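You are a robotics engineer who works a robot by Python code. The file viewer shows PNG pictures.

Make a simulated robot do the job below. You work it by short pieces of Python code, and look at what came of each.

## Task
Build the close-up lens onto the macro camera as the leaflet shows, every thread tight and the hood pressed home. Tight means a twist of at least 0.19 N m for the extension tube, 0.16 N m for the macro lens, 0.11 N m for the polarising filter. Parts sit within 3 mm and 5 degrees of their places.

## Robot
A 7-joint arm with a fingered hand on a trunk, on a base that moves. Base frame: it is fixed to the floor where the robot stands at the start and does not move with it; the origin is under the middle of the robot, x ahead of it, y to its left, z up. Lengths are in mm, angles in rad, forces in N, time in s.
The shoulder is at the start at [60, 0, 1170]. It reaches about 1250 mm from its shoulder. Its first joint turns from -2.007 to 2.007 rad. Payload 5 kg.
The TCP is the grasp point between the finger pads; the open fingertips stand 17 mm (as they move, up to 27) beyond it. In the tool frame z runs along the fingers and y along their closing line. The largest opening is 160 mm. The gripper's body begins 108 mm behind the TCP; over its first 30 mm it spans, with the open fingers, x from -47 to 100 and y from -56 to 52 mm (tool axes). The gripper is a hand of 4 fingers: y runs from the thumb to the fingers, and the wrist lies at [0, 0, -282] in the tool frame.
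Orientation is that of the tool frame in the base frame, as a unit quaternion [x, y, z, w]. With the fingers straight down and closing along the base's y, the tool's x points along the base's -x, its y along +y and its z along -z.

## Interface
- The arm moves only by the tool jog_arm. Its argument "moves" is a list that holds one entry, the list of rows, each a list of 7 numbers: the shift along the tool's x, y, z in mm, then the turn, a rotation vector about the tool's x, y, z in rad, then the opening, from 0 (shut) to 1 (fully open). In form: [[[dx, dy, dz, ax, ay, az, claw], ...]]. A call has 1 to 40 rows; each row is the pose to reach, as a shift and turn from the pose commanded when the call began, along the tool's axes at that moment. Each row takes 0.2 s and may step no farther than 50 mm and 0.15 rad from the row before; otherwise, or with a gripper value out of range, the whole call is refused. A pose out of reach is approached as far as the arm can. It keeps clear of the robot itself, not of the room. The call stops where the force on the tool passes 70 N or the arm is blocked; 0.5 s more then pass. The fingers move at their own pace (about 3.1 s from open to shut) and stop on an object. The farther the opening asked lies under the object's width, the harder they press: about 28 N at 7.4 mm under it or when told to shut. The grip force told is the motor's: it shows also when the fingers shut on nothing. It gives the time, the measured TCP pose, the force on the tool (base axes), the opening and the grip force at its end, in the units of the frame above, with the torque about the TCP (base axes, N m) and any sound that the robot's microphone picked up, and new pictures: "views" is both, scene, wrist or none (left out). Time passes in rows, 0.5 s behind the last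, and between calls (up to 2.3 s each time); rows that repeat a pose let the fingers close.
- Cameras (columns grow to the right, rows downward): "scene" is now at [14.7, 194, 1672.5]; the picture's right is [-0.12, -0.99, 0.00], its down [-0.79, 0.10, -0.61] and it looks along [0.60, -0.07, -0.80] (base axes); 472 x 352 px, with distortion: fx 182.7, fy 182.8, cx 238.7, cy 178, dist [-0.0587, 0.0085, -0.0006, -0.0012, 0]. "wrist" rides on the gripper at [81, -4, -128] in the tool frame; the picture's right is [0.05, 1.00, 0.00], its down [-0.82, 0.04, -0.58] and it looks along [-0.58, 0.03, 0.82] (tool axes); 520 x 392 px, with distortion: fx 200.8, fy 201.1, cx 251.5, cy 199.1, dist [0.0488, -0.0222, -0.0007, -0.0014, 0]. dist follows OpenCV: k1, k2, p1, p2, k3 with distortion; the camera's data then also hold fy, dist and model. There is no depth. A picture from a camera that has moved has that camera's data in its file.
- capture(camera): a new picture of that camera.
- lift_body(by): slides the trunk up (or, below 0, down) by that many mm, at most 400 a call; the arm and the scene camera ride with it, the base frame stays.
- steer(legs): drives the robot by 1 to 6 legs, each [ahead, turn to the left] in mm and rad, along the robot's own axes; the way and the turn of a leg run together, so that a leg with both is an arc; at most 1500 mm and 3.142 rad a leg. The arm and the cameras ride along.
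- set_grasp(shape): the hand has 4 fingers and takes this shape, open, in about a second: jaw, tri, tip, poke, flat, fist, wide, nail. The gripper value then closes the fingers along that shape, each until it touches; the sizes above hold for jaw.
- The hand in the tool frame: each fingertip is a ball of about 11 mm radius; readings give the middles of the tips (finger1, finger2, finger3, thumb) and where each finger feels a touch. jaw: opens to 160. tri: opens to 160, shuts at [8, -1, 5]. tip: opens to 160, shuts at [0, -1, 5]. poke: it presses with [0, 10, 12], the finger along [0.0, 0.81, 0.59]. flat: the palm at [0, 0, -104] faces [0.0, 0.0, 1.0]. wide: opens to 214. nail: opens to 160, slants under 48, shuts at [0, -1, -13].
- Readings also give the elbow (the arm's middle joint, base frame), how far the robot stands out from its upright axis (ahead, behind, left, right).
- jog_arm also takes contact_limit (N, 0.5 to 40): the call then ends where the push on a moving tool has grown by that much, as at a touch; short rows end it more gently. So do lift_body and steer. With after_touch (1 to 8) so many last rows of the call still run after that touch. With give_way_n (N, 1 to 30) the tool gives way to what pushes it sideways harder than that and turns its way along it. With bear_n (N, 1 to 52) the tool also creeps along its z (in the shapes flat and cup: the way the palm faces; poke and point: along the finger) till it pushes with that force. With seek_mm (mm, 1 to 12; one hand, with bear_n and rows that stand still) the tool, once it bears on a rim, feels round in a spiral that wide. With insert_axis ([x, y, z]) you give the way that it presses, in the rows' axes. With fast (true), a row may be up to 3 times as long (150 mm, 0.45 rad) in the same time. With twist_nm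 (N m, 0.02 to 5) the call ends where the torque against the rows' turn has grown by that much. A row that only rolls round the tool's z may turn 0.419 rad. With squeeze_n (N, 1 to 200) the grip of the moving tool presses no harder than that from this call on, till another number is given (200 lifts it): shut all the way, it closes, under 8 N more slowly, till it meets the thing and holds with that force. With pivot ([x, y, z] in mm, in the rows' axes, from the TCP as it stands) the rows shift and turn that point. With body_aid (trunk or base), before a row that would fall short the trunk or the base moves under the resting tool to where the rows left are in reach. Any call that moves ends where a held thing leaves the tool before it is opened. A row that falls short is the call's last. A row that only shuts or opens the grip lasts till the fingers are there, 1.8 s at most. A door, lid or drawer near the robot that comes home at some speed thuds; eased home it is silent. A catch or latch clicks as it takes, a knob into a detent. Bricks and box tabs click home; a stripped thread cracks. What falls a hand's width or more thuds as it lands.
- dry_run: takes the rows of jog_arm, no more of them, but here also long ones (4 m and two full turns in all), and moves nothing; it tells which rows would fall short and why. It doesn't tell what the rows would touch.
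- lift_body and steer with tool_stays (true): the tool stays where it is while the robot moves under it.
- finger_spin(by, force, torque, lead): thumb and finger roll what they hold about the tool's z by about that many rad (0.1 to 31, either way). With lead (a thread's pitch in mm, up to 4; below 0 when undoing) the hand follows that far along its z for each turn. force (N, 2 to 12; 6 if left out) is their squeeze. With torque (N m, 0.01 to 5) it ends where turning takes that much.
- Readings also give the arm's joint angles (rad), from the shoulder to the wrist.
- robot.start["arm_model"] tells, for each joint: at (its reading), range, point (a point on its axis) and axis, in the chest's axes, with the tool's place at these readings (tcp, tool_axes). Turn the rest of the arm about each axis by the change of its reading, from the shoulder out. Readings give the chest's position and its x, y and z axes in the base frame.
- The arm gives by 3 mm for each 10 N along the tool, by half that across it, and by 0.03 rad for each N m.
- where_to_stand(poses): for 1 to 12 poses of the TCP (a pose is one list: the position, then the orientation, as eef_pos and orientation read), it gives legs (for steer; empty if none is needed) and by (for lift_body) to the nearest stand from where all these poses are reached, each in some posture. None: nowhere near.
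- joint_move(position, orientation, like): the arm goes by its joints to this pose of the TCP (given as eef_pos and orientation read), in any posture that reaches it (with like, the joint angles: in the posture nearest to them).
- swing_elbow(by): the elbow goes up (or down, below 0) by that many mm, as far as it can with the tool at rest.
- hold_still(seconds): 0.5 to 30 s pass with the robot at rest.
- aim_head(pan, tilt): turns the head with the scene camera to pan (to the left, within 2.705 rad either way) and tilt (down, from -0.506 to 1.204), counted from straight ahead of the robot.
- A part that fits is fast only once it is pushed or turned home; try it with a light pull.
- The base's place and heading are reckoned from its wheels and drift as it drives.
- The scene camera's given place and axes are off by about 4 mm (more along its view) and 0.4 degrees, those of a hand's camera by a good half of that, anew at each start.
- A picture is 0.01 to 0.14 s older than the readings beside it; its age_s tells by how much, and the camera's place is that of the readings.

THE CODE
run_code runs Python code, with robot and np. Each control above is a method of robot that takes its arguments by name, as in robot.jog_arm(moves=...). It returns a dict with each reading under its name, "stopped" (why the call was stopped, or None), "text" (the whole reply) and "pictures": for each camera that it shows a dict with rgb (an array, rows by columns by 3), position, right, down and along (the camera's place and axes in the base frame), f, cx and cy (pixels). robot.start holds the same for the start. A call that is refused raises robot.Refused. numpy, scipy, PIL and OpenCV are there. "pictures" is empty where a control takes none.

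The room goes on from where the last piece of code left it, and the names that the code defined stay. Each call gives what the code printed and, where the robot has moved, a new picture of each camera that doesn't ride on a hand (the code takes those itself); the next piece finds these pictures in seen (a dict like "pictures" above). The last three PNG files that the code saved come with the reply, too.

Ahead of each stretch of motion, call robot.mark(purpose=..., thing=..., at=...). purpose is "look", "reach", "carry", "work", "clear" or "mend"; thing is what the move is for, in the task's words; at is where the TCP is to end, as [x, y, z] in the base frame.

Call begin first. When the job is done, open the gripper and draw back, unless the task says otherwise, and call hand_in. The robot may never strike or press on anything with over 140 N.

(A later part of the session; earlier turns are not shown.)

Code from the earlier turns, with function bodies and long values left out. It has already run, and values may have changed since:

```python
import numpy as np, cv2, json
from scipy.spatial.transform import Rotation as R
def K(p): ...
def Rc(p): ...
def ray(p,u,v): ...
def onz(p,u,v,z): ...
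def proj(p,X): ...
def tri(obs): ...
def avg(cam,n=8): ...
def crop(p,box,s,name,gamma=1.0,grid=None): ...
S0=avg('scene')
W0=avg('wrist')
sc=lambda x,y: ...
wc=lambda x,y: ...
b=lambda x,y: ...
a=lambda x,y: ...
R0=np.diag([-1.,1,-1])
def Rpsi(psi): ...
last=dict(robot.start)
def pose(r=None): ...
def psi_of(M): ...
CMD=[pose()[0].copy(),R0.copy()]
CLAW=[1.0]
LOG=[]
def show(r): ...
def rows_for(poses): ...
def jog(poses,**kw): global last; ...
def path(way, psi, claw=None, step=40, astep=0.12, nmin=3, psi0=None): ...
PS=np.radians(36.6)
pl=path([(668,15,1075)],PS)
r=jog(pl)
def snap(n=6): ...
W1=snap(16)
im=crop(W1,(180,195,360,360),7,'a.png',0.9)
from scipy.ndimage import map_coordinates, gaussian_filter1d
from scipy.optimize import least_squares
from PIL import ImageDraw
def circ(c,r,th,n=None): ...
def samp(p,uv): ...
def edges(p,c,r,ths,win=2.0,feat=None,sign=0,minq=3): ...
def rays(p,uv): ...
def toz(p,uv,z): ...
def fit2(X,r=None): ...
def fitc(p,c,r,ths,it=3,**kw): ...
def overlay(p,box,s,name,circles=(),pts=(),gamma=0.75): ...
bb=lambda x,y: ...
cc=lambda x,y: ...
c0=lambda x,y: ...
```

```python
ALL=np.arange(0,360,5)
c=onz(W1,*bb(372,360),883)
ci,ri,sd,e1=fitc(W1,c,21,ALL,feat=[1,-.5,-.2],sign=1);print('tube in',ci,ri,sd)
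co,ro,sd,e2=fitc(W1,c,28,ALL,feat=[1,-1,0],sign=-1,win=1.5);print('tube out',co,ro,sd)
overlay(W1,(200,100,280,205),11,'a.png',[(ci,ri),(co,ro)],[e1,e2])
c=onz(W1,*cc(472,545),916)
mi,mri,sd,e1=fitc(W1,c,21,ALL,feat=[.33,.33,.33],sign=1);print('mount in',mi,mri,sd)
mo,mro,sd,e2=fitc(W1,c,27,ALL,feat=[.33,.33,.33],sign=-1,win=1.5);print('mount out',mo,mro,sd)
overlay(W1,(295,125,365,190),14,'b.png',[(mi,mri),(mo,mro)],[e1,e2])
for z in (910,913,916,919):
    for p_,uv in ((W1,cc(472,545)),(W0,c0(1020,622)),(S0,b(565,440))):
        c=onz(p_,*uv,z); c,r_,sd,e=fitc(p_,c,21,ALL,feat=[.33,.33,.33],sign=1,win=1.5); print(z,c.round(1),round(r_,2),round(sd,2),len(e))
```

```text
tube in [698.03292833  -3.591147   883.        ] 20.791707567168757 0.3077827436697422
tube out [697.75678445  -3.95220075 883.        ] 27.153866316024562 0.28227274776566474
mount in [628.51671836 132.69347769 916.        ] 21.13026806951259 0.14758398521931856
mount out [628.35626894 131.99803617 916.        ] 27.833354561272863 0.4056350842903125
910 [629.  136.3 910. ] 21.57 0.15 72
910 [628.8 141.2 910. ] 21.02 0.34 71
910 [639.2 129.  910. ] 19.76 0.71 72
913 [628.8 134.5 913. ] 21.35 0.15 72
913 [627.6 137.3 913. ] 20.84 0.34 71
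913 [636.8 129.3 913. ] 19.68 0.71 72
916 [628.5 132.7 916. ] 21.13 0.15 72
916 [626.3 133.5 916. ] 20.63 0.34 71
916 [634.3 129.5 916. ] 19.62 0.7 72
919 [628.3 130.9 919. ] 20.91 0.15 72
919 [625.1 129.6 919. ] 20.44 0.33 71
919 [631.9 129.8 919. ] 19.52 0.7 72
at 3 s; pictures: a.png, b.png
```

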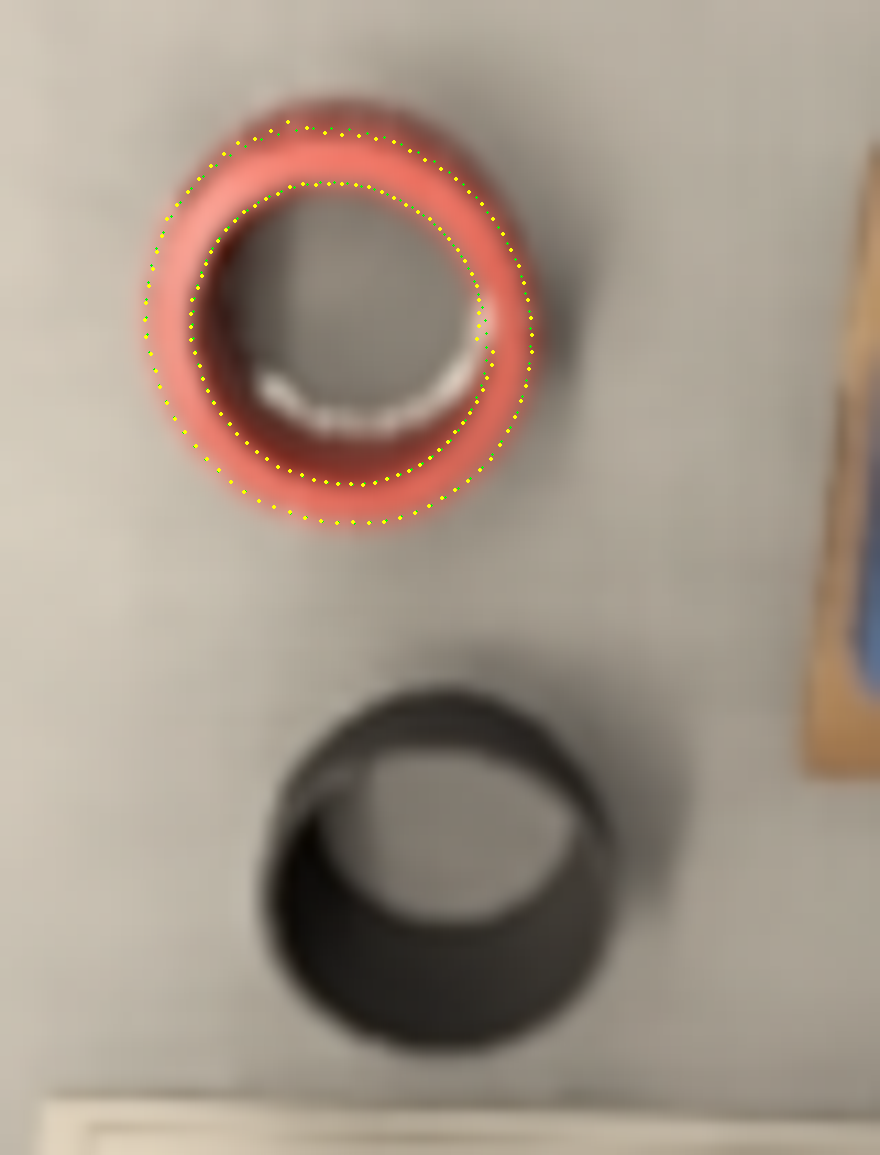

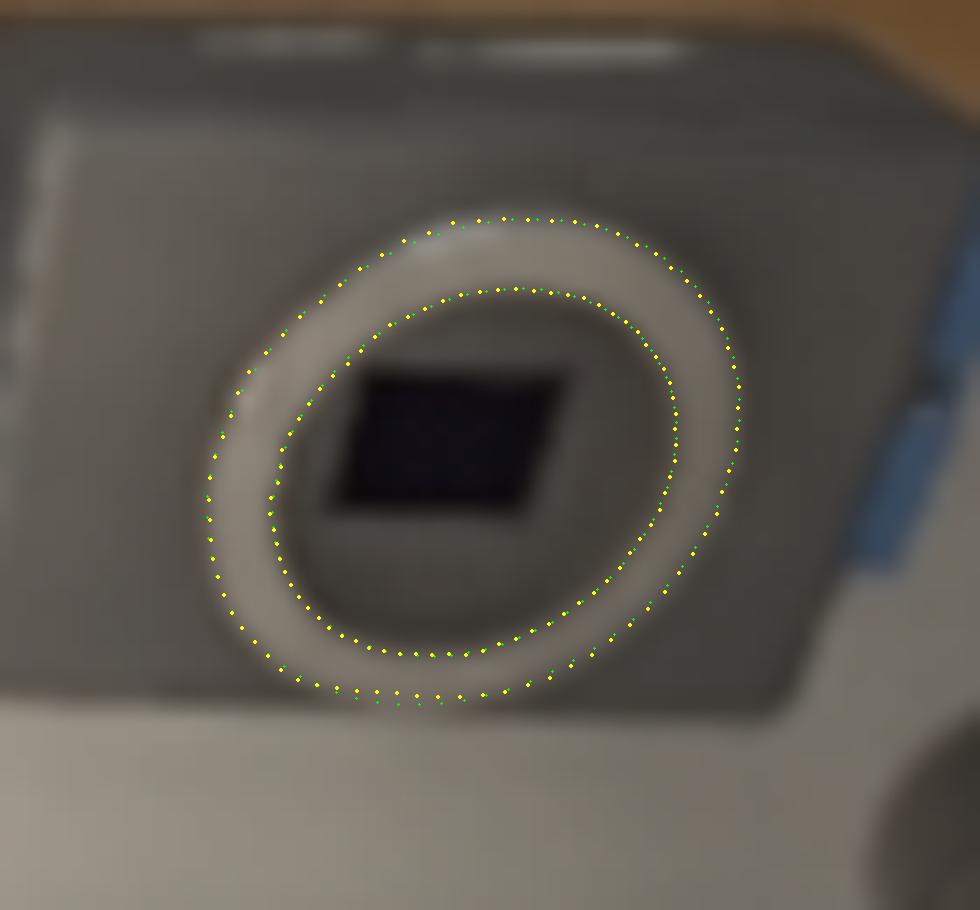

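```python
robot.mark(purpose='reach',thing='extension tube',at=[697,-4,890])
r=jog(path([(697,-4,1000),(697,-4,940)],PS,claw=0.53))
W2=snap(12); crop(W2,(0,0,520,392),3,'a.png',0.8)
```

```text
t 4.5 stop: None | pos [695.9, -4.8, 938.2] psi 36.5 zax [-0.0063 -0.0063 -1.    ] F [-0.2, 0.3, 0.5] M [0.02, -0.02, 0.01] w 92.3 g 0.1
  tips [[30.3, 54.0, 5.8], [-0.4, 54.0, 6.0], [-29.8, 53.6, 6.4], [0.4, -59.9, 4.4]] q [0.382, 0.66, 0.492, 1.874, -0.456, 0.726, -1.834]
   {"joints allow a turn about the tool's z of": [6.109, -1.745]}
at 5 s; pictures: scene, a.png
```

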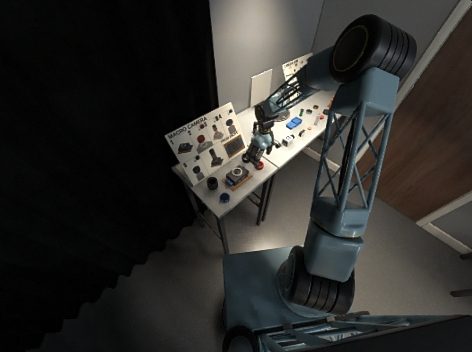

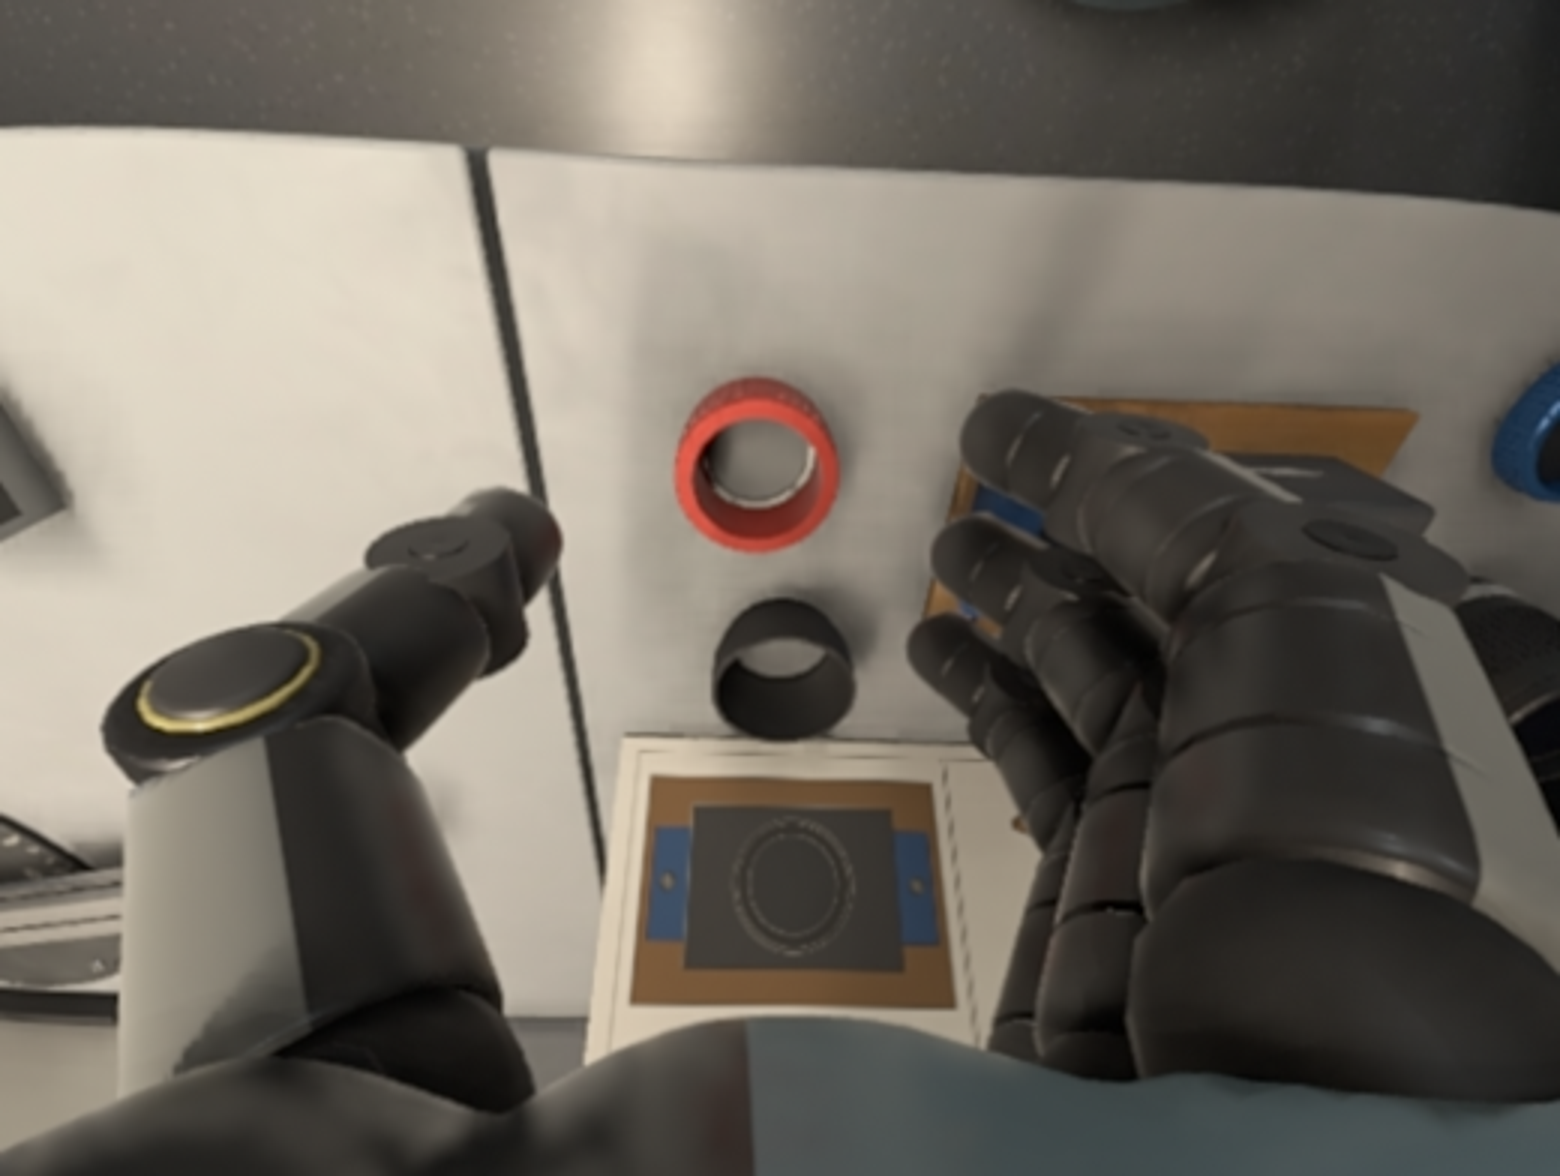

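```python
# camera-in-tool transform (nominal)
Rct=Rc(W1)@W1['M']; tct=W1['M'].T@(W1['position']-W1['P']); print(Rct.round(4),tct.round(2))
Rct0=Rc(W0)@R0; tct0=R0.T@(W0['position']-np.array(robot.start['eef_pos'])); print(Rct0.round(4),tct0.round(2))
Rct,tct=Rct0,tct0
def tool_of(w):
    M=Rc(w).T@Rct; return np.array(w['position'])-M@tct,M
print(tool_of(W2)[0],tool_of(W2)[1][:,2],tool_of(W1)[0])
def mfit(obs,c,r):
    # obs: list of (picture, edge points)
    def f(v):
        out=[]
        for p,e in obs:
            X=toz(p,e,v[2]); sc_=p['f']/np.linalg.norm(v[:3]-p['position'])
            out.append((np.hypot(X[:,0]-v[0],X[:,1]-v[1])-v[3])*sc_)
        return np.concatenate(out)
    o=least_squares(f,[*c,r],loss='soft_l1',f_scale=0.3); return o.x.round(2),np.std(o.fun).round(2)
c=onz(W2,757/3-.5,478/3-.5,884)
_,_,_,ea=fitc(W1,ci,21,ALL,feat=[1,-.5,-.2],sign=1)
c2,r2,sd,eb=fitc(W2,c,21,ALL,feat=[1,-.5,-.2],sign=1);print(c2,r2,sd)
vi,_=mfit([(W1,ea),(W2,eb)],c2,21);print(vi,_)
_,_,_,ea2=fitc(W1,ci,27,ALL,feat=[1,-1,0],sign=-1)
c2,r2,sd,eb2=fitc(W2,c,27,ALL,feat=[1,-1,0],sign=-1);print(c2,r2,sd)
vo,_=mfit([(W1,ea2),(W2,eb2)],c2,27);print(vo,_)
print('board FR',tri([(W1,*cc(78,187)),(W2,980/3-.5,395/3-.5)]))
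print('board FL',tri([(W1,*cc(818,215)),(W2,1419/3-.5,412/3-.5)]))
print('gap',tri([(W1,519/3-.5,184/3-.5),(W2,477/3-.5,149/3-.5)]))
print('leaf',tri([(W1,612/3-.5,601/3-.5),(W2,624/3-.5,738/3-.5)]))
overlay(W2,(215,115,295,255),9,'a.png',[(vi[:3],vi[3]),(vo[:3],vo[3]),(vi[:3]-[0,0,25],28),(vi[:3]-[0,0,31],18)],[])
```

```text
[[ 0.0521  0.9986 -0.0015]
 [-0.8155  0.0417 -0.5773]
 [-0.5765  0.0313  0.8165]] [  79.98   -5.26 -128.28]
[[ 5.120e-02  9.987e-01  3.000e-04]
 [-8.150e-01  4.200e-02 -5.780e-01]
 [-5.772e-01  2.930e-02  8.161e-01]] [  81.    -4.5 -128. ]
[696.32728657  -4.16641763 939.40666768] [-0.00402951 -0.00276594 -0.99998806] [ 667.29186784   14.57121352 1074.40929002]
[697.94257331  -2.94518101 884.        ] 21.118802479844184 0.22941102462106158
[696.41  -4.21 888.49  20.55] 0.22
[697.73430899  -3.23045242 884.        ] 26.67950772413897 0.14318991832067968
[696.98  -3.92 886.08  26.5 ] 0.27
board FR (array([633.73923903,  43.75013399, 856.38348998]), [array([-0.1,  0.2]), array([ 0.1, -0.2])])
board FL (array([544.83543106, 159.78464478, 862.18271229]), [array([-0.1,  0.1]), array([ 0.1, -0.2])])
gap (array([ 685.70112295, -124.17705728,  832.98946161]), [array([-0.,  0.]), array([ 0., -0.])])
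leaf (array([854.64357364,  39.37370105, 860.16296189]), [array([ 0.3, -0. ]), array([-0.4,  0.1])])
at 5 s; pictures: a.png
```

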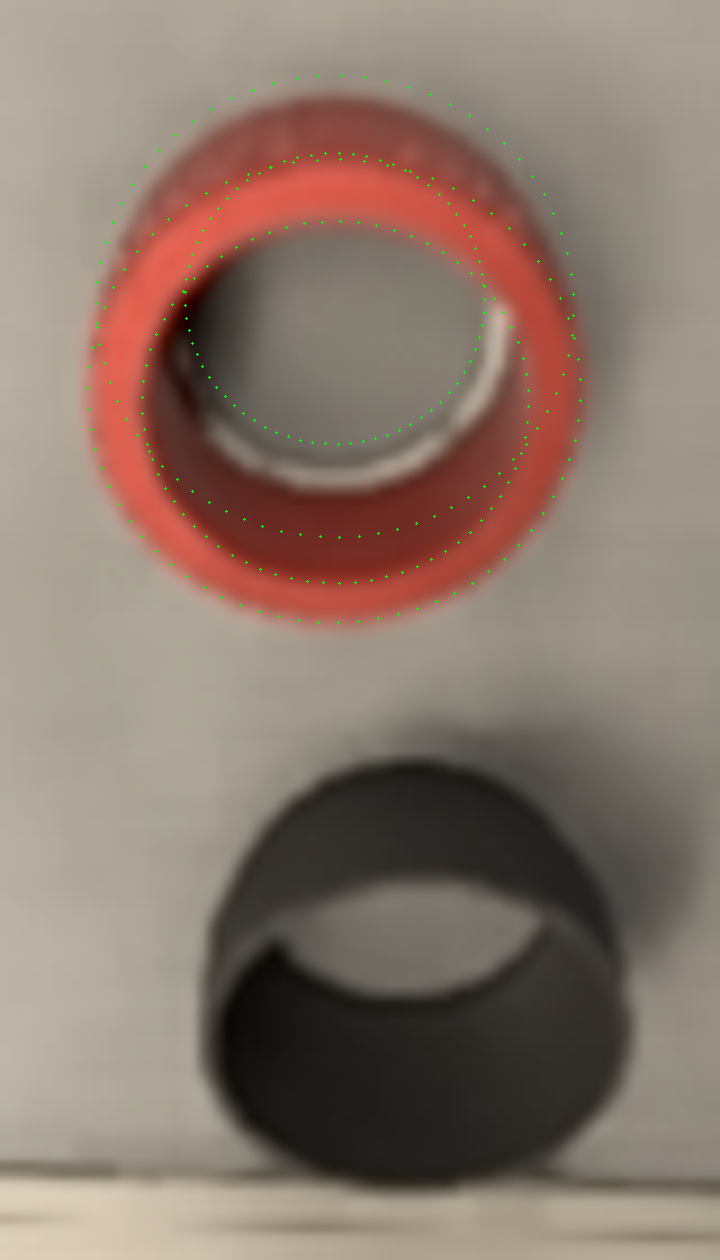

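```python
ty=Rpsi(PS)[:,1]
G=np.array([697.2,-3.6,882])+1.0*ty
r=jog(path([G],PS,claw=0.5,step=25))
W3=snap(12); print(tool_of(W3)[0],tool_of(W3)[1][:,2])
c3,r3,sd,ec=fitc(W3,[697,-3.6,886],20.8,ALL,feat=[1,-.5,-.2],sign=1,win=3);print(c3,r3,sd)
vi,_=mfit([(W1,ea),(W2,eb),(W3,ec)],c3,21);print(vi,_)
c3,r3,sd,ec2=fitc(W3,c3,26.5,ALL,feat=[1,-1,0],sign=-1);print(c3,r3,sd)
vo,_=mfit([(W1,ea2),(W2,eb2),(W3,ec2)],c3,27);print(vo,_)
overlay(W3,(130,110,390,290),5,'a.png',[(vi[:3],vi[3]),(vo[:3],vo[3])],[])
```

```text
t 5.9 stop: None | pos [695.8, -2.4, 882.9] psi 36.5 zax [-0.0051 -0.0038 -1.    ] F [0.0, 0.3, -0.2] M [0.08, -0.01, -0.02] w 80.1 g 0.0
  tips [[30.1, 50.3, 5.6], [-0.1, 50.1, 5.8], [-30.5, 50.0, 5.7], [-0.1, -52.8, 3.1]] q [0.34, 0.74, 0.442, 1.878, -0.508, 0.642, -1.791]
   {"joints allow a turn about the tool's z of": [6.109, -1.745]}
[696.66548463  -1.46180796 883.19879577] [-0.00509628 -0.00357992 -0.99998061]
[695.79821663  -2.47233894 886.        ] 20.882695374305023 0.10491763413057041
[696.59  -3.11 885.97  20.86] 0.73
[695.50223759  -2.79724198 886.        ] 26.19099882324459 0.14261191316873306
[696.95  -3.05 884.66  26.6 ] 0.76
at 6 s; pictures: scene, a.png
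```

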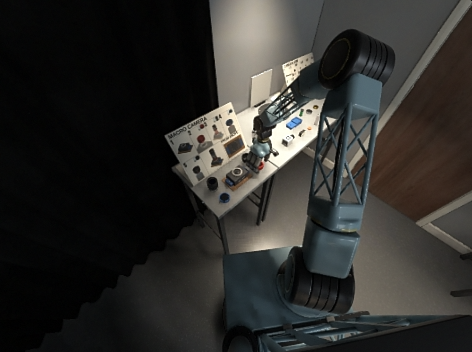

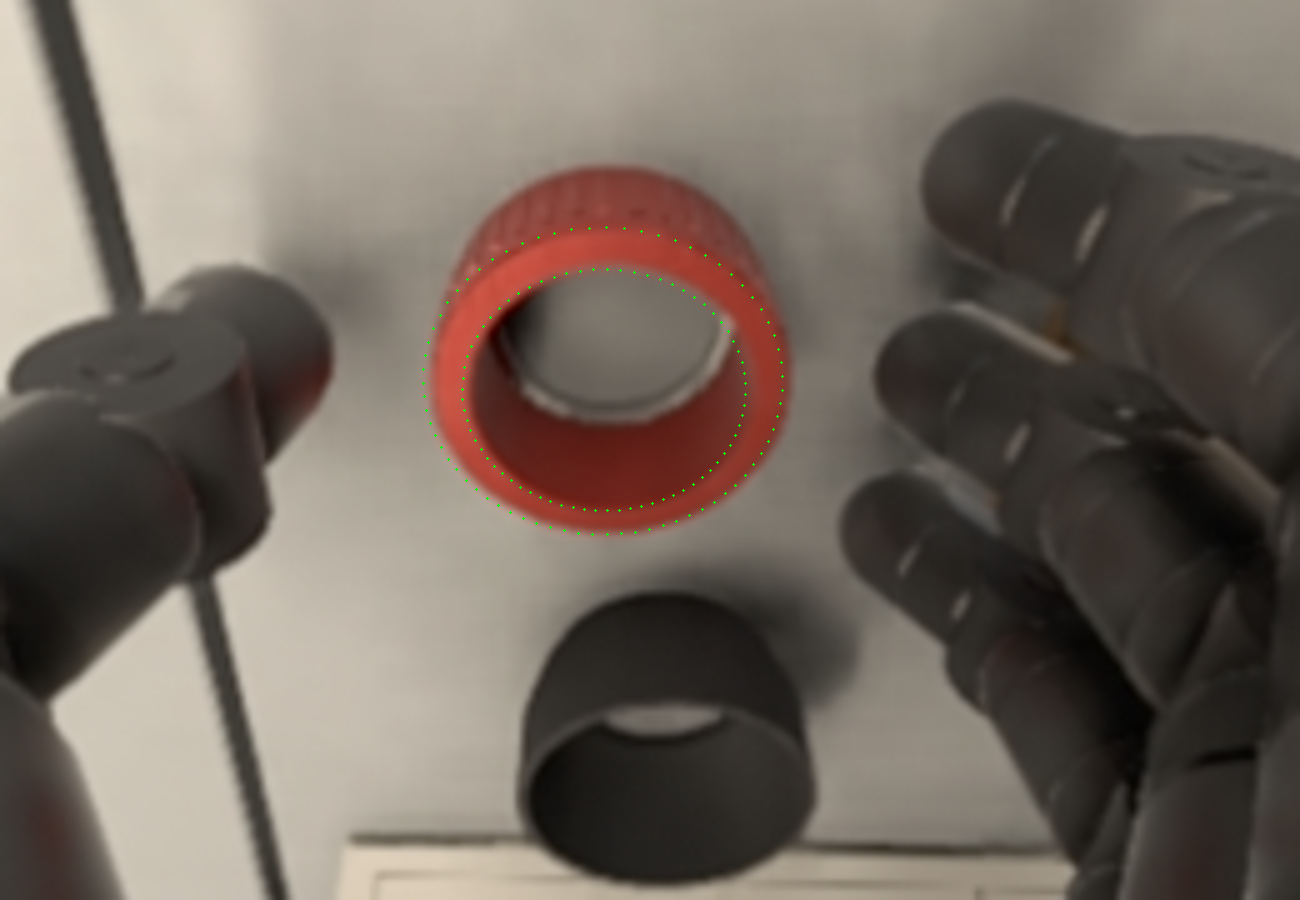

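```python
def toolcam(w,dt=np.zeros(3),dr=np.zeros(3)):
    q=dict(w); Rm=Rct@R.from_rotvec(dr).as_matrix().T
    q['position']=tct+dt; q['right'],q['down'],q['along']=Rm; return q
def sil(w,c,rad,angs,win=4,dt=np.zeros(3),dr=np.zeros(3)):
    q=toolcam(w,dt,dr); o=q['position']; d=np.array(c)-o; L=np.linalg.norm(d); d/=L
    e1=np.array(q['right'])-d*(d@q['right']); e1/=np.linalg.norm(e1); e2=np.cross(d,e1)
    out=[];pred=[]
    for a_ in np.radians(angs):
        n=np.cos(a_)*e1+np.sin(a_)*e2
        ss=np.arange(-win,win,0.05); rr=(rad+ss)*L/np.sqrt(L*L-rad*rad)
        uv=proj(q,np.array(c)+rr[:,None]*n); v=samp(w,uv).mean(1)
        g=gaussian_filter1d(v,6,order=1); i=np.argmax(g[10:-10])+10
        out.append(uv[i]); pred.append(uv[len(ss)//2])
    return np.array(out),np.array(pred)
t3=np.array([[30,50.1,5.8],[0,50.1,5.8],[-30,50.1,5.8],[0,-52.6,3.6]])
t1=np.array([[30,90.1,6.0],[0,90.1,6.0],[-30,90.1,6.0],[0,-91.5,3.6]])
SO=[]
for w,t,lst in ((W3,t3,[(0,range(130,260,8)),(1,range(130,250,8)),(2,range(130,250,8)),(3,range(-80,30,8))]),(W1,t1,[(0,range(150,270,8)),(1,range(160,250,8)),(2,range(170,250,8)),(3,range(-100,20,8))])):
    for i,an in lst:
        e,pr=sil(w,t[i],11.4,list(an),win=3.5); SO.append((w,i,t[i],e,pr))
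def resid(v):
    out=[]
    for w,i,c,e,_ in SO:
        q=toolcam(w,v[:3],v[3:6]); d=rays(q,e); d/=np.linalg.norm(d,axis=1)[:,None]
        out.append((np.linalg.norm(np.cross(c-q['position'],d),axis=1)-v[6+(i==3)])/0.4)
    return np.r_[np.concatenate(out),v[:3]/2.0,v[3:6]/0.004]
o=least_squares(resid,[0,0,0,0,0,0,11.4,11.4],loss='soft_l1'); print(o.x.round(4),np.std(o.fun[:-6])*0.4)
print(np.sqrt(np.diag(np.linalg.inv(o.jac.T@o.jac))).round(4))
for w,nm,box in ((W3,'a.png',(130,110,390,290)),(W1,'b.png',(80,110,440,260))):
    im=crop(w,box,4,nm,.7); d=ImageDraw.Draw(im)
    for ww,i,c,e,pr in SO:
        if ww is w:
            for col,pp in (((255,255,0),e),((0,255,0),pr)):
                for u,v in pp:
                    x,y=(u+.5-box[0])*4,(v+.5-box[1])*4; d.ellipse((x-1,y-1,x+1,y+1),fill=col)
    im.save(nm)
```

```text
[-5.35870e+00 -3.81800e-01  3.25910e+00 -0.00000e+00  9.00000e-03
 -4.50000e-03  1.06774e+01  1.13115e+01] 1.4095599773457528
[0.8523 0.6416 0.7174 0.0026 0.0065 0.0024 0.4217 0.4439]
at 6 s; pictures: a.png, b.png
```

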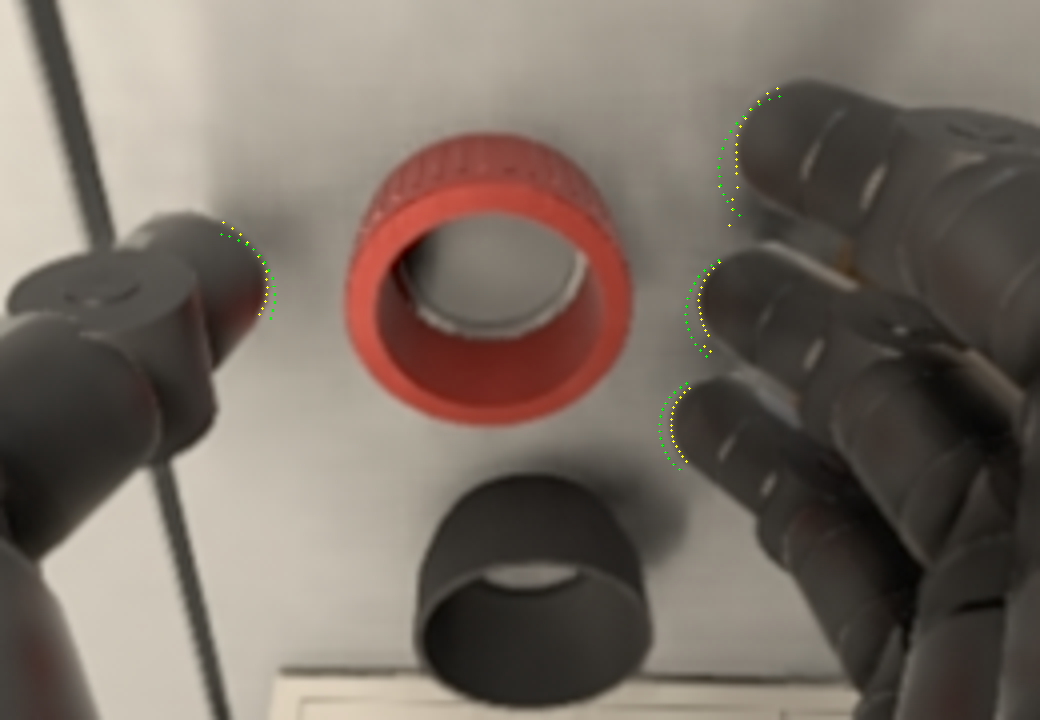

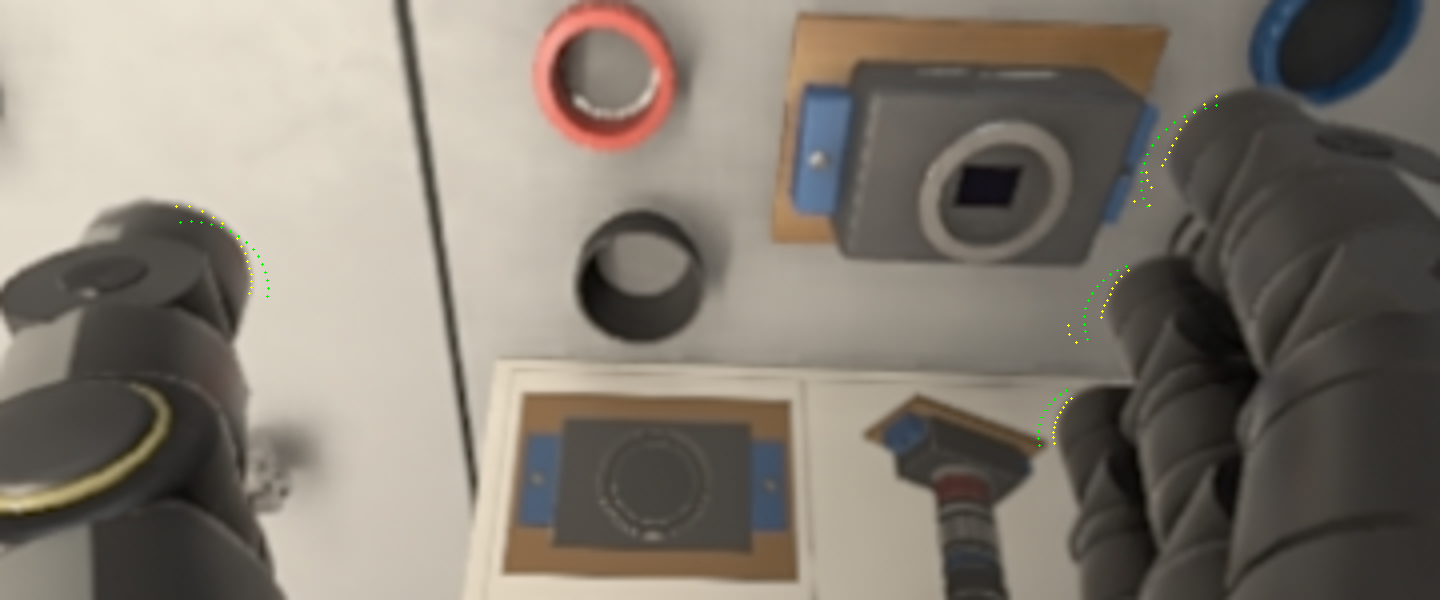

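```python
def hold(n,claw=None): return [(CMD[0].copy(),CMD[1].copy(),CLAW[0] if claw is None else claw)]*n
r=jog(hold(2,0.0),squeeze_n=16)
print(r['text'])
W4=snap(12)
c4,r4,sd,ed=fitc(W4,c3,20.8,ALL,feat=[1,-.5,-.2],sign=1,win=4);print(c4,r4,sd)
P,M=tool_of(W4);print(P,M.T@(c4-P))
overlay(W4,(130,110,390,290),5,'a.png',[(c4,r4)],[])
```

```text
t 8.0 stop: None | pos [695.6, -2.0, 881.7] psi 36.5 zax [-0.0051 -0.0038 -1.    ] F [-0.4, 0.3, -0.4] M [0.0, 0.03, 0.01] w 44.6 g 0.1
  tips [[29.8, 23.0, 5.7], [0.5, 36.1, 5.2], [-29.8, 24.3, 7.6], [0.4, -39.4, 3.9]] q [0.34, 0.74, 0.44, 1.878, -0.508, 0.641, -1.791]
   {'mean force': [0.27, 0.08, -0.02], 'touch': [None, None, [-23.9, 16.4, 7.4], [-1.9, -28.1, 4.7]], "joints allow a turn about the tool's z of": [6.109, -1.745]}
t: 8.0
eef_pos: [695.6, -2.0, 881.7]
orientation: [-0.313, 0.95, -0.001, -0.003]
ft_force: [-0.4, 0.3, -0.4]
mean force: [0.27, 0.08, -0.02]
moment: [0.0, 0.03, 0.01]
width: 44.6
gripper_force: 0.1
shape: jaw
fingertips: [[29.8, 23.0, 5.7], [0.5, 36.1, 5.2], [-29.8, 24.3, 7.6], [0.4, -39.4, 3.9]]
touch: [-, -, [-23.9, 16.4, 7.4], [-1.9, -28.1, 4.7]]
joint angles: [0.34, 0.74, 0.44, 1.878, -0.508, 0.641, -1.791]
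elbow: [411.0, -104.3, 1512.5]
joints allow a turn about the tool's z of: [6.109, -1.745]
trunk travel left (down, up): [-525.0, 465.0]
robot x, y, heading: [-2.1, 4.0, 0.005]
stands out: [765.0, 310.0, 350.0, 350.0]
chest position: [1.0, -0.6, 1169.7]
chest axes: [[1.0, 0.0, -0.0001], [0.0, 1.0, 0.0], [0.0001, 0.0, 1.0]]
head pan, tilt: [-0.12, 0.92]
[695.9069931   -3.34951686 886.        ] 20.746870478339865 0.2152354653541075
[696.59601707  -1.23192695 881.68555968] [ 1.83997845 -1.29812203 -4.30147589]
at 8 s; pictures: scene, a.png
```

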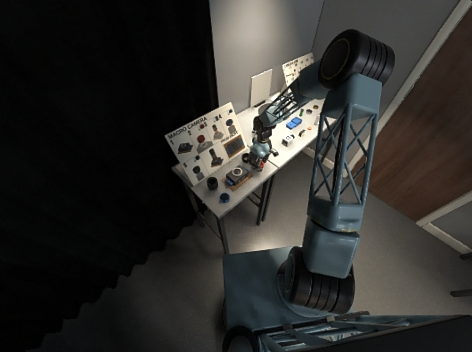

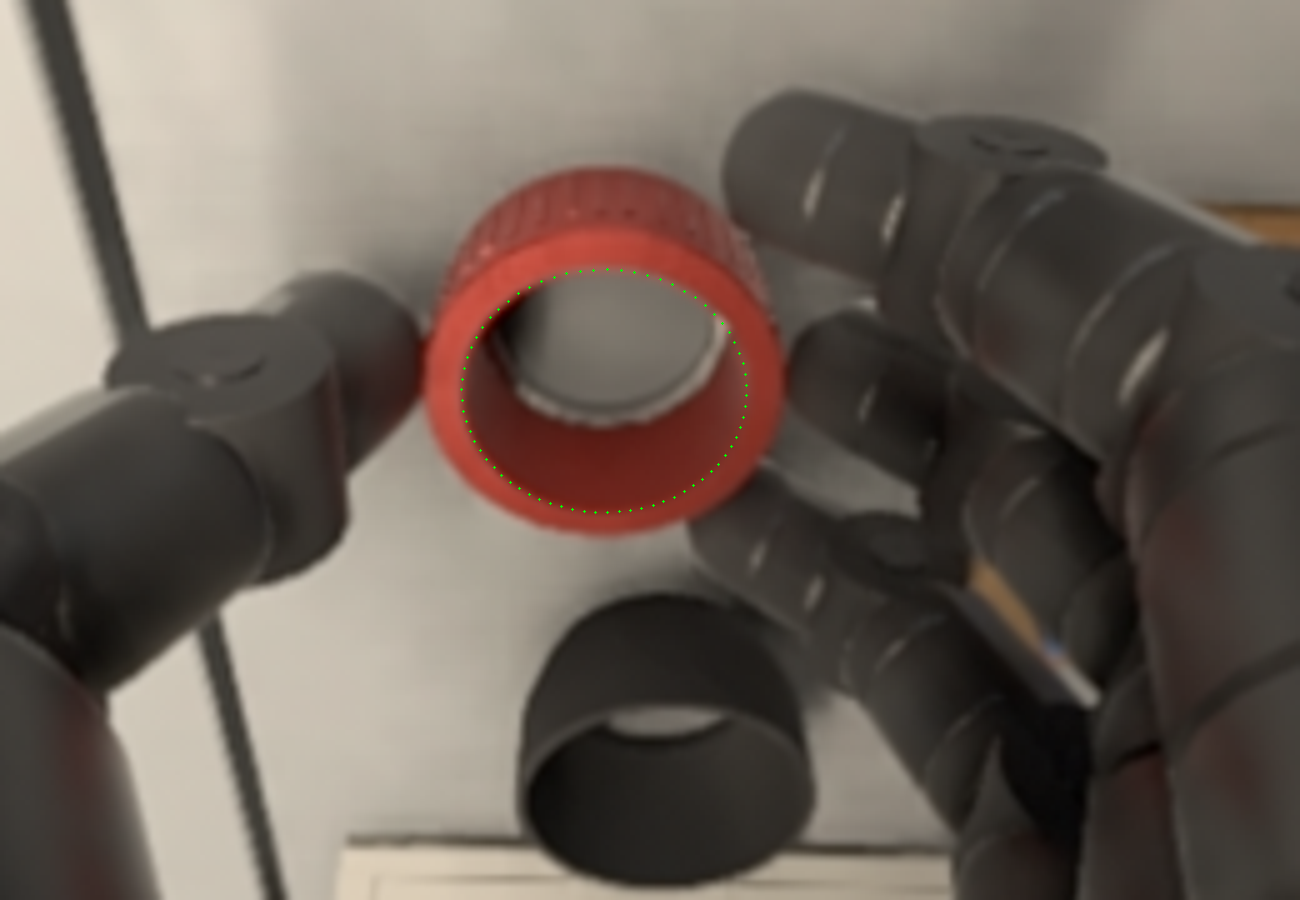

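```python
def still(s=0.5):
    global last
    r=robot.hold_still(seconds=s); last=r; LOG.append(r); show(r); return r
r=still()
W4=snap(12)
c4,r4,sd,ed=fitc(W4,c3,20.8,ALL,feat=[1,-.5,-.2],sign=1,win=4);print(c4,r4,sd)
P,M=tool_of(W4);print(P,M.T@(c4-P))
overlay(W4,(130,110,390,290),5,'a.png',[(c4,r4)],[])
```

```text
t 8.5 stop: None | pos [695.8, -2.3, 882.0] psi 36.5 zax [-0.0025 -0.005  -1.    ] F [0.1, -0.1, 0.1] M [0.0, -0.02, 0.04] w 41.5 g 0.0
  tips [[29.9, 15.0, 5.9], [0.5, 36.1, 5.2], [-29.7, 25.2, 6.9], [0.0, -40.4, 5.1]] q [0.34, 0.74, 0.44, 1.878, -0.508, 0.641, -1.789]
   {'mean force': [-0.26, 0.06, 0.03], 'touch': [None, None, None, [-2.6, -27.8, 4.6]]}
[696.00837072  -3.81824453 886.        ] 20.755823838770183 0.21564738034025038
[696.76825012  -1.48826271 881.9979522 ] [ 2.02004604 -1.42905881 -3.98745827]
at 8 s; pictures: scene, a.png
```

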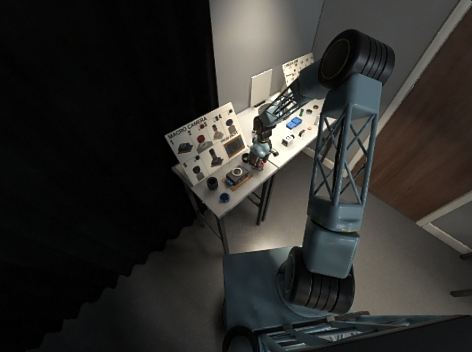

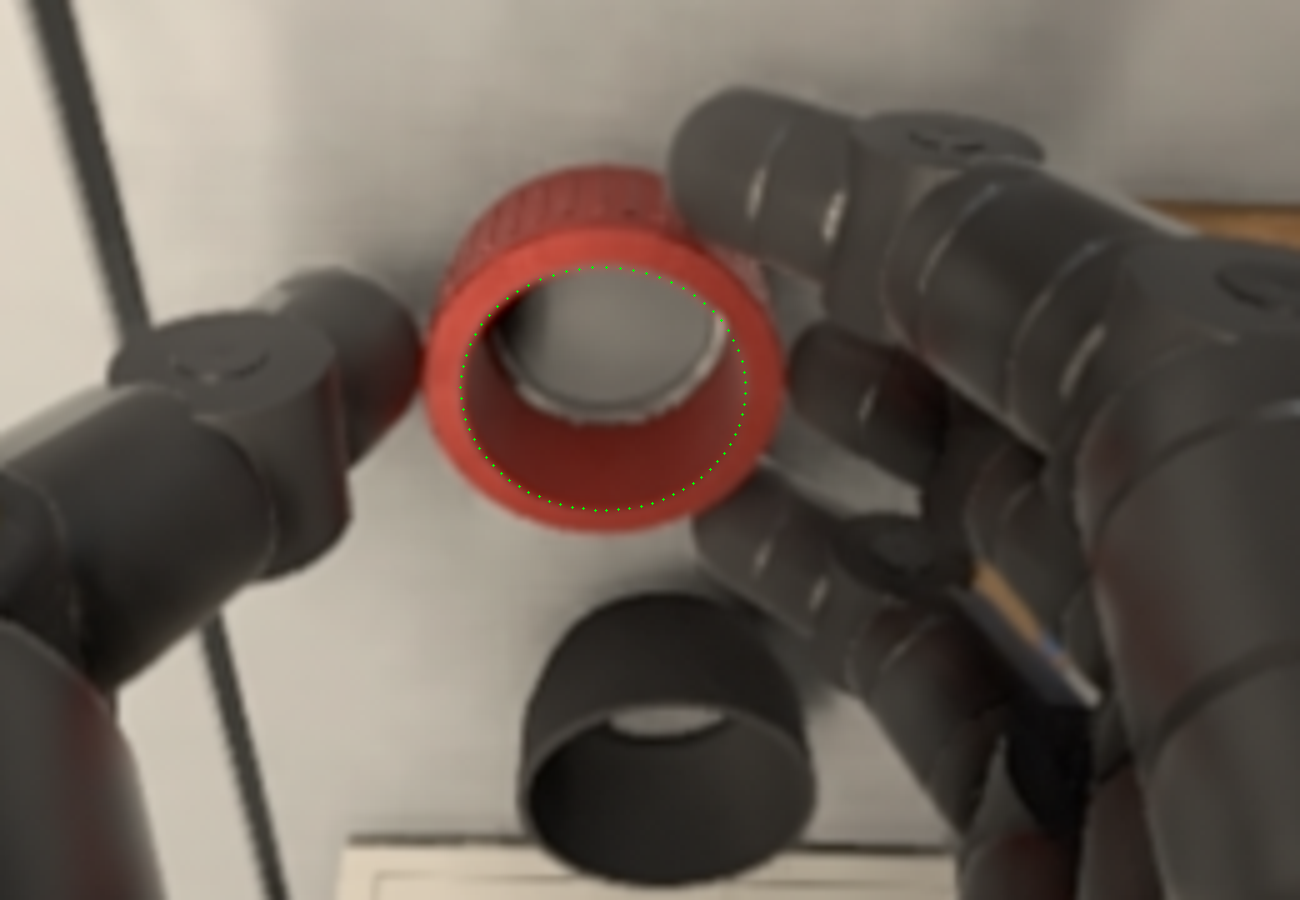

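```python
r=still(0.8)
W4=snap(12)
c4,r4,sd,ed=fitc(W4,c3,20.8,ALL,feat=[1,-.5,-.2],sign=1,win=4);print(c4,r4,sd)
P,M=tool_of(W4);print(P,M.T@(c4-P))
overlay(W4,(130,110,390,290),5,'a.png',[(c4,r4)],[])
```

```text
t 9.3 stop: None | pos [695.7, -2.2, 881.9] psi 36.5 zax [-0.0051 -0.0038 -1.    ] F [0.2, 0.1, -0.4] M [0.03, -0.02, -0.03] w 37.2 g 11.5
  tips [[30.1, 8.6, 4.5], [0.5, 36.1, 5.2], [-29.7, 25.2, 6.9], [0.3, -37.1, 4.7]] q [0.34, 0.74, 0.44, 1.878, -0.508, 0.641, -1.789]
   {'mean force': [0.15, -0.34, 0.41], 'touch': [[20.6, 6.1, 4.4], [-0.6, 27.3, 6.5], [-25.4, 18.5, 6.4], [-2.4, -26.7, 3.4]]}
[695.7235954   -2.34049664 886.        ] 20.743406903858105 0.16172216807066528
[696.75134932  -1.34057493 881.90878029] [ 1.44541278 -0.19878185 -4.08233609]
at 9 s; pictures: scene, a.png
```

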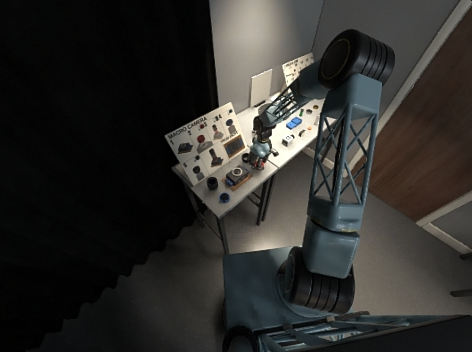

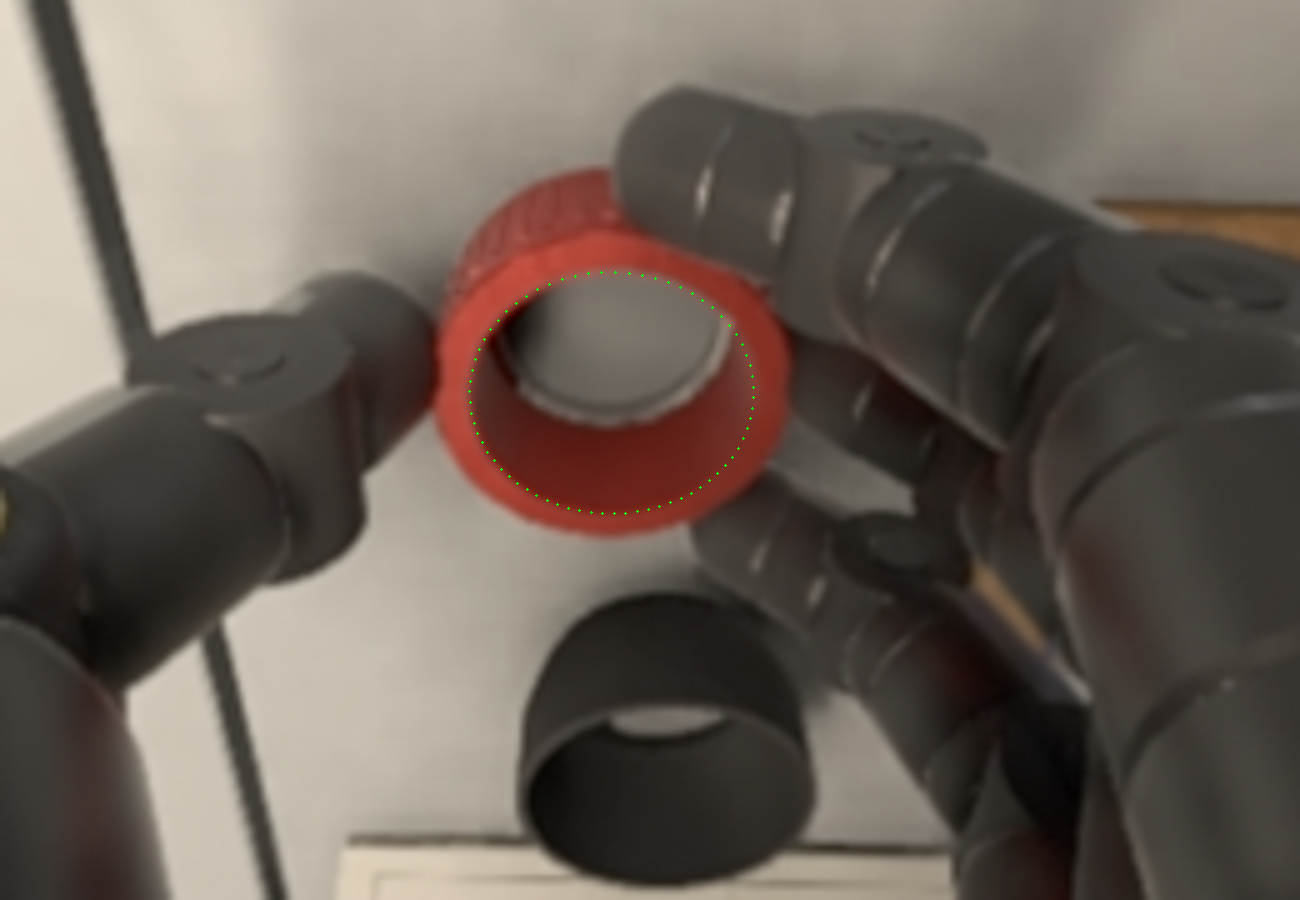

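```python
T=np.array(last['touch'],float); print('touch circle',fit2(T)); print('tip circle',fit2(np.array(last['fingertips'])))
v=o.x.copy()
for it in range(2):
    SO=[]
    for w,t,lst in ((W3,t3,[(0,range(160,270,8)),(1,range(130,250,8)),(2,range(130,250,8)),(3,range(-80,30,8))]),(W1,t1,[(0,range(170,270,8)),(1,range(180,250,8)),(2,range(170,250,8)),(3,range(-100,20,8))])):
        for i,an in lst:
            e,pr=sil(w,t[i],v[6+(i==3)],list(an),win=2.0,dt=v[:3],dr=v[3:6]); SO.append((w,i,t[i],e,pr))
    o=least_squares(resid,v,loss='soft_l1'); v=o.x.copy(); print(o.x.round(4),np.std(o.fun[:-6])*0.4)
for w,nm,box in ((W3,'a.png',(130,110,390,290)),(W1,'b.png',(80,110,440,260))):
    im=crop(w,box,4,nm,.7); d=ImageDraw.Draw(im)
    for ww,i,c,e,pr in SO:
        if ww is w:
            for col,pp in (((255,255,0),e),((0,255,0),pr)):
                for u,v_ in pp:
                    x,y=(u+.5-box[0])*4,(v_+.5-box[1])*4; d.ellipse((x-1,y-1,x+1,y+1),fill=col)
    im.save(nm)
```

```text
touch circle (array([-5.62201134,  0.2816811 , 27.07611231]), np.float64(0.25119319654481115))
tip circle (array([-4.755076  , -0.95648695, 36.39341008]), np.float64(0.5253711057385417))
[-5.21940e+00  4.42500e-01  4.70540e+00 -2.10000e-03  1.00000e-03
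  9.00000e-04  1.00797e+01  1.21195e+01] 0.15456156499331275
[-5.23760e+00  5.06600e-01  4.80170e+00 -2.50000e-03  9.00000e-04
  1.20000e-03  1.00146e+01  1.22409e+01] 0.1589117686407214
at 9 s; pictures: a.png, b.png
```

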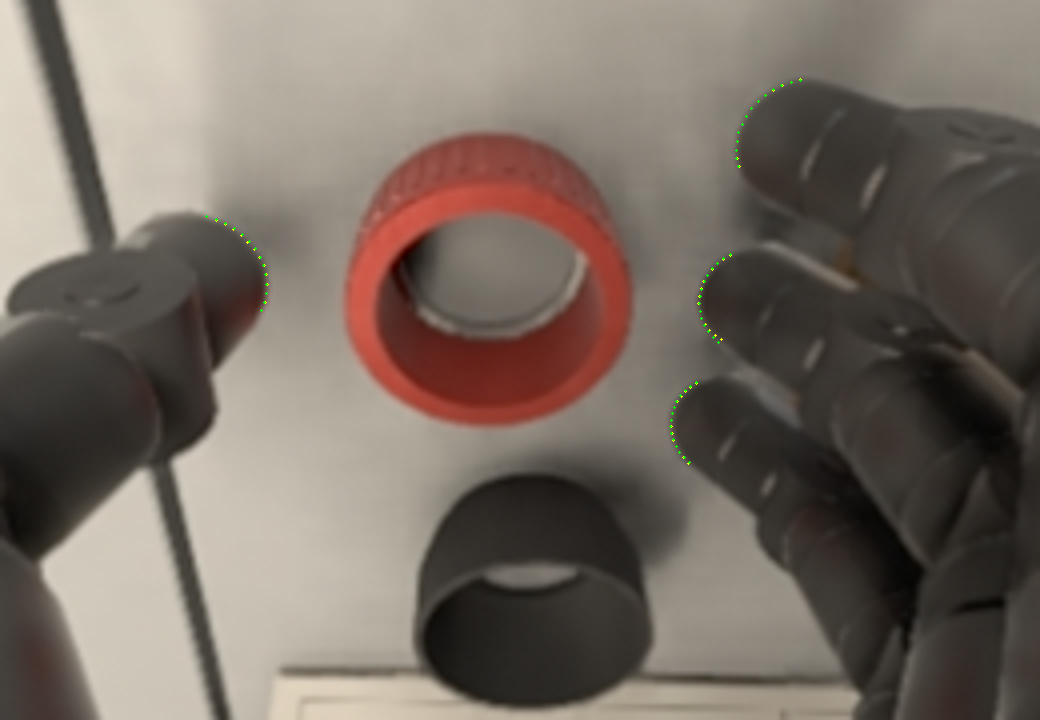

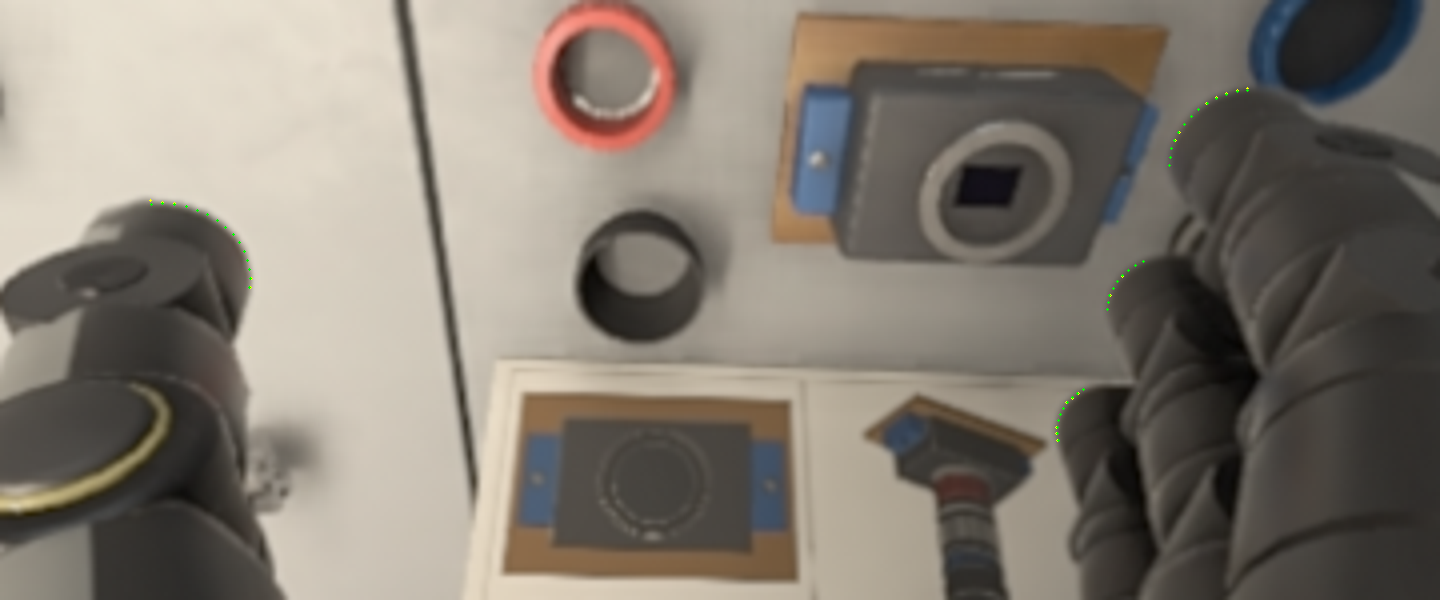

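```python
DT=v[:3].copy(); DR=v[3:6].copy()
def intool(w): return toolcam(w,DT,DR)
def cal(w,PM=None):
    P,M=tool_of(w) if PM is None else PM
    q=intool(w); q['position']=P+M@q['position']
    for k in ('right','down','along'): q[k]=M@q[k]
    return q
C0,C1,C2,C3,C4=[cal(w) for w in (W0,W1,W2,W3,W4)]
print('tube in',mfit([(C1,ea),(C2,eb),(C3,ec)],c3,21),'out',mfit([(C1,ea2),(C2,eb2),(C3,ec2)],c3,27))
cr=[cal(w,(w['P'],w['M'])) for w in (W1,W2,W3)]
print('by readings: tube in',mfit([(cr[0],ea),(cr[1],eb),(cr[2],ec)],c3,21))
Q4=intool(W4)
for z in (-1,0,1,2,3):
    c,r_,sd,e=fitc(Q4,[-5.5,0.3,z],20.8,ALL,feat=[1,-.5,-.2],sign=1,win=2)
    c2,r2,sd2,e=fitc(Q4,[-5.5,0.3,z],26.8,np.arange(120,400,5)[(np.arange(120,400,5)<330)],feat=[1,0,0],sign=0,win=1.5)
    print(z,c.round(2),round(r_,2),c2.round(2),round(r2,2),round(sd2,2))
_,_,_,m1=fitc(W1,mi,21,ALL,feat=[.33,.33,.33],sign=1)
_,_,_,m0=fitc(W0,[626.3,133.5,916],21,ALL,feat=[.33,.33,.33],sign=1,win=1.5)
print('mount',mfit([(C0,m0),(C1,m1)],mi,21))
for z in (908,910,912,914): print(z,fit2(toz(C1,m1,z))[0].round(2),fit2(toz(C0,m0,z))[0].round(2))
overlay(Q4,(205,135,300,225),12,'a.png',[([-5.5,.3,1],20.8),([-5.5,.3,1],27),([-5.5,.3,21],27),([-5.5,.3,26],20.8),([-5.5,.3,31],19)],[])
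```

```text
tube in (array([6.9985e+02, 5.2000e-01, 8.8148e+02, 2.0790e+01]), np.float64(0.63)) out (array([7.0024e+02, 6.5000e-01, 8.8005e+02, 2.6550e+01]), np.float64(0.66))
by readings: tube in (array([ 6.9946e+02, -3.0000e-02,  8.8010e+02,  2.0890e+01]), np.float64(0.64))
-1 [-2.56  0.47 -1.  ] 20.47 [-3.86  3.23 -1.  ] 28.35 0.48
0 [-3.21  0.51  0.  ] 20.64 [-4.85 -0.8   0.  ] 25.68 0.41
1 [-3.84  0.54  1.  ] 20.81 [-5.45 -0.67  1.  ] 25.91 0.42
2 [-4.49  0.58  2.  ] 20.98 [-6.02 -0.76  2.  ] 25.99 0.6
3 [-5.13  0.61  3.  ] 21.14 [-5.06  0.72  3.  ] 26.15 0.4
mount (array([632.15, 137.16, 910.32,  21.1 ]), np.float64(0.16))
908 [632.21 138.59  21.37] [633.46 140.01  20.93]
910 [632.05 137.41  21.22] [632.63 137.41  20.81]
912 [631.9  136.22  21.07] [631.81 134.81  20.68]
914 [631.74 135.04  20.93] [630.98 132.21  20.55]
at 9 s; pictures: a.png
```

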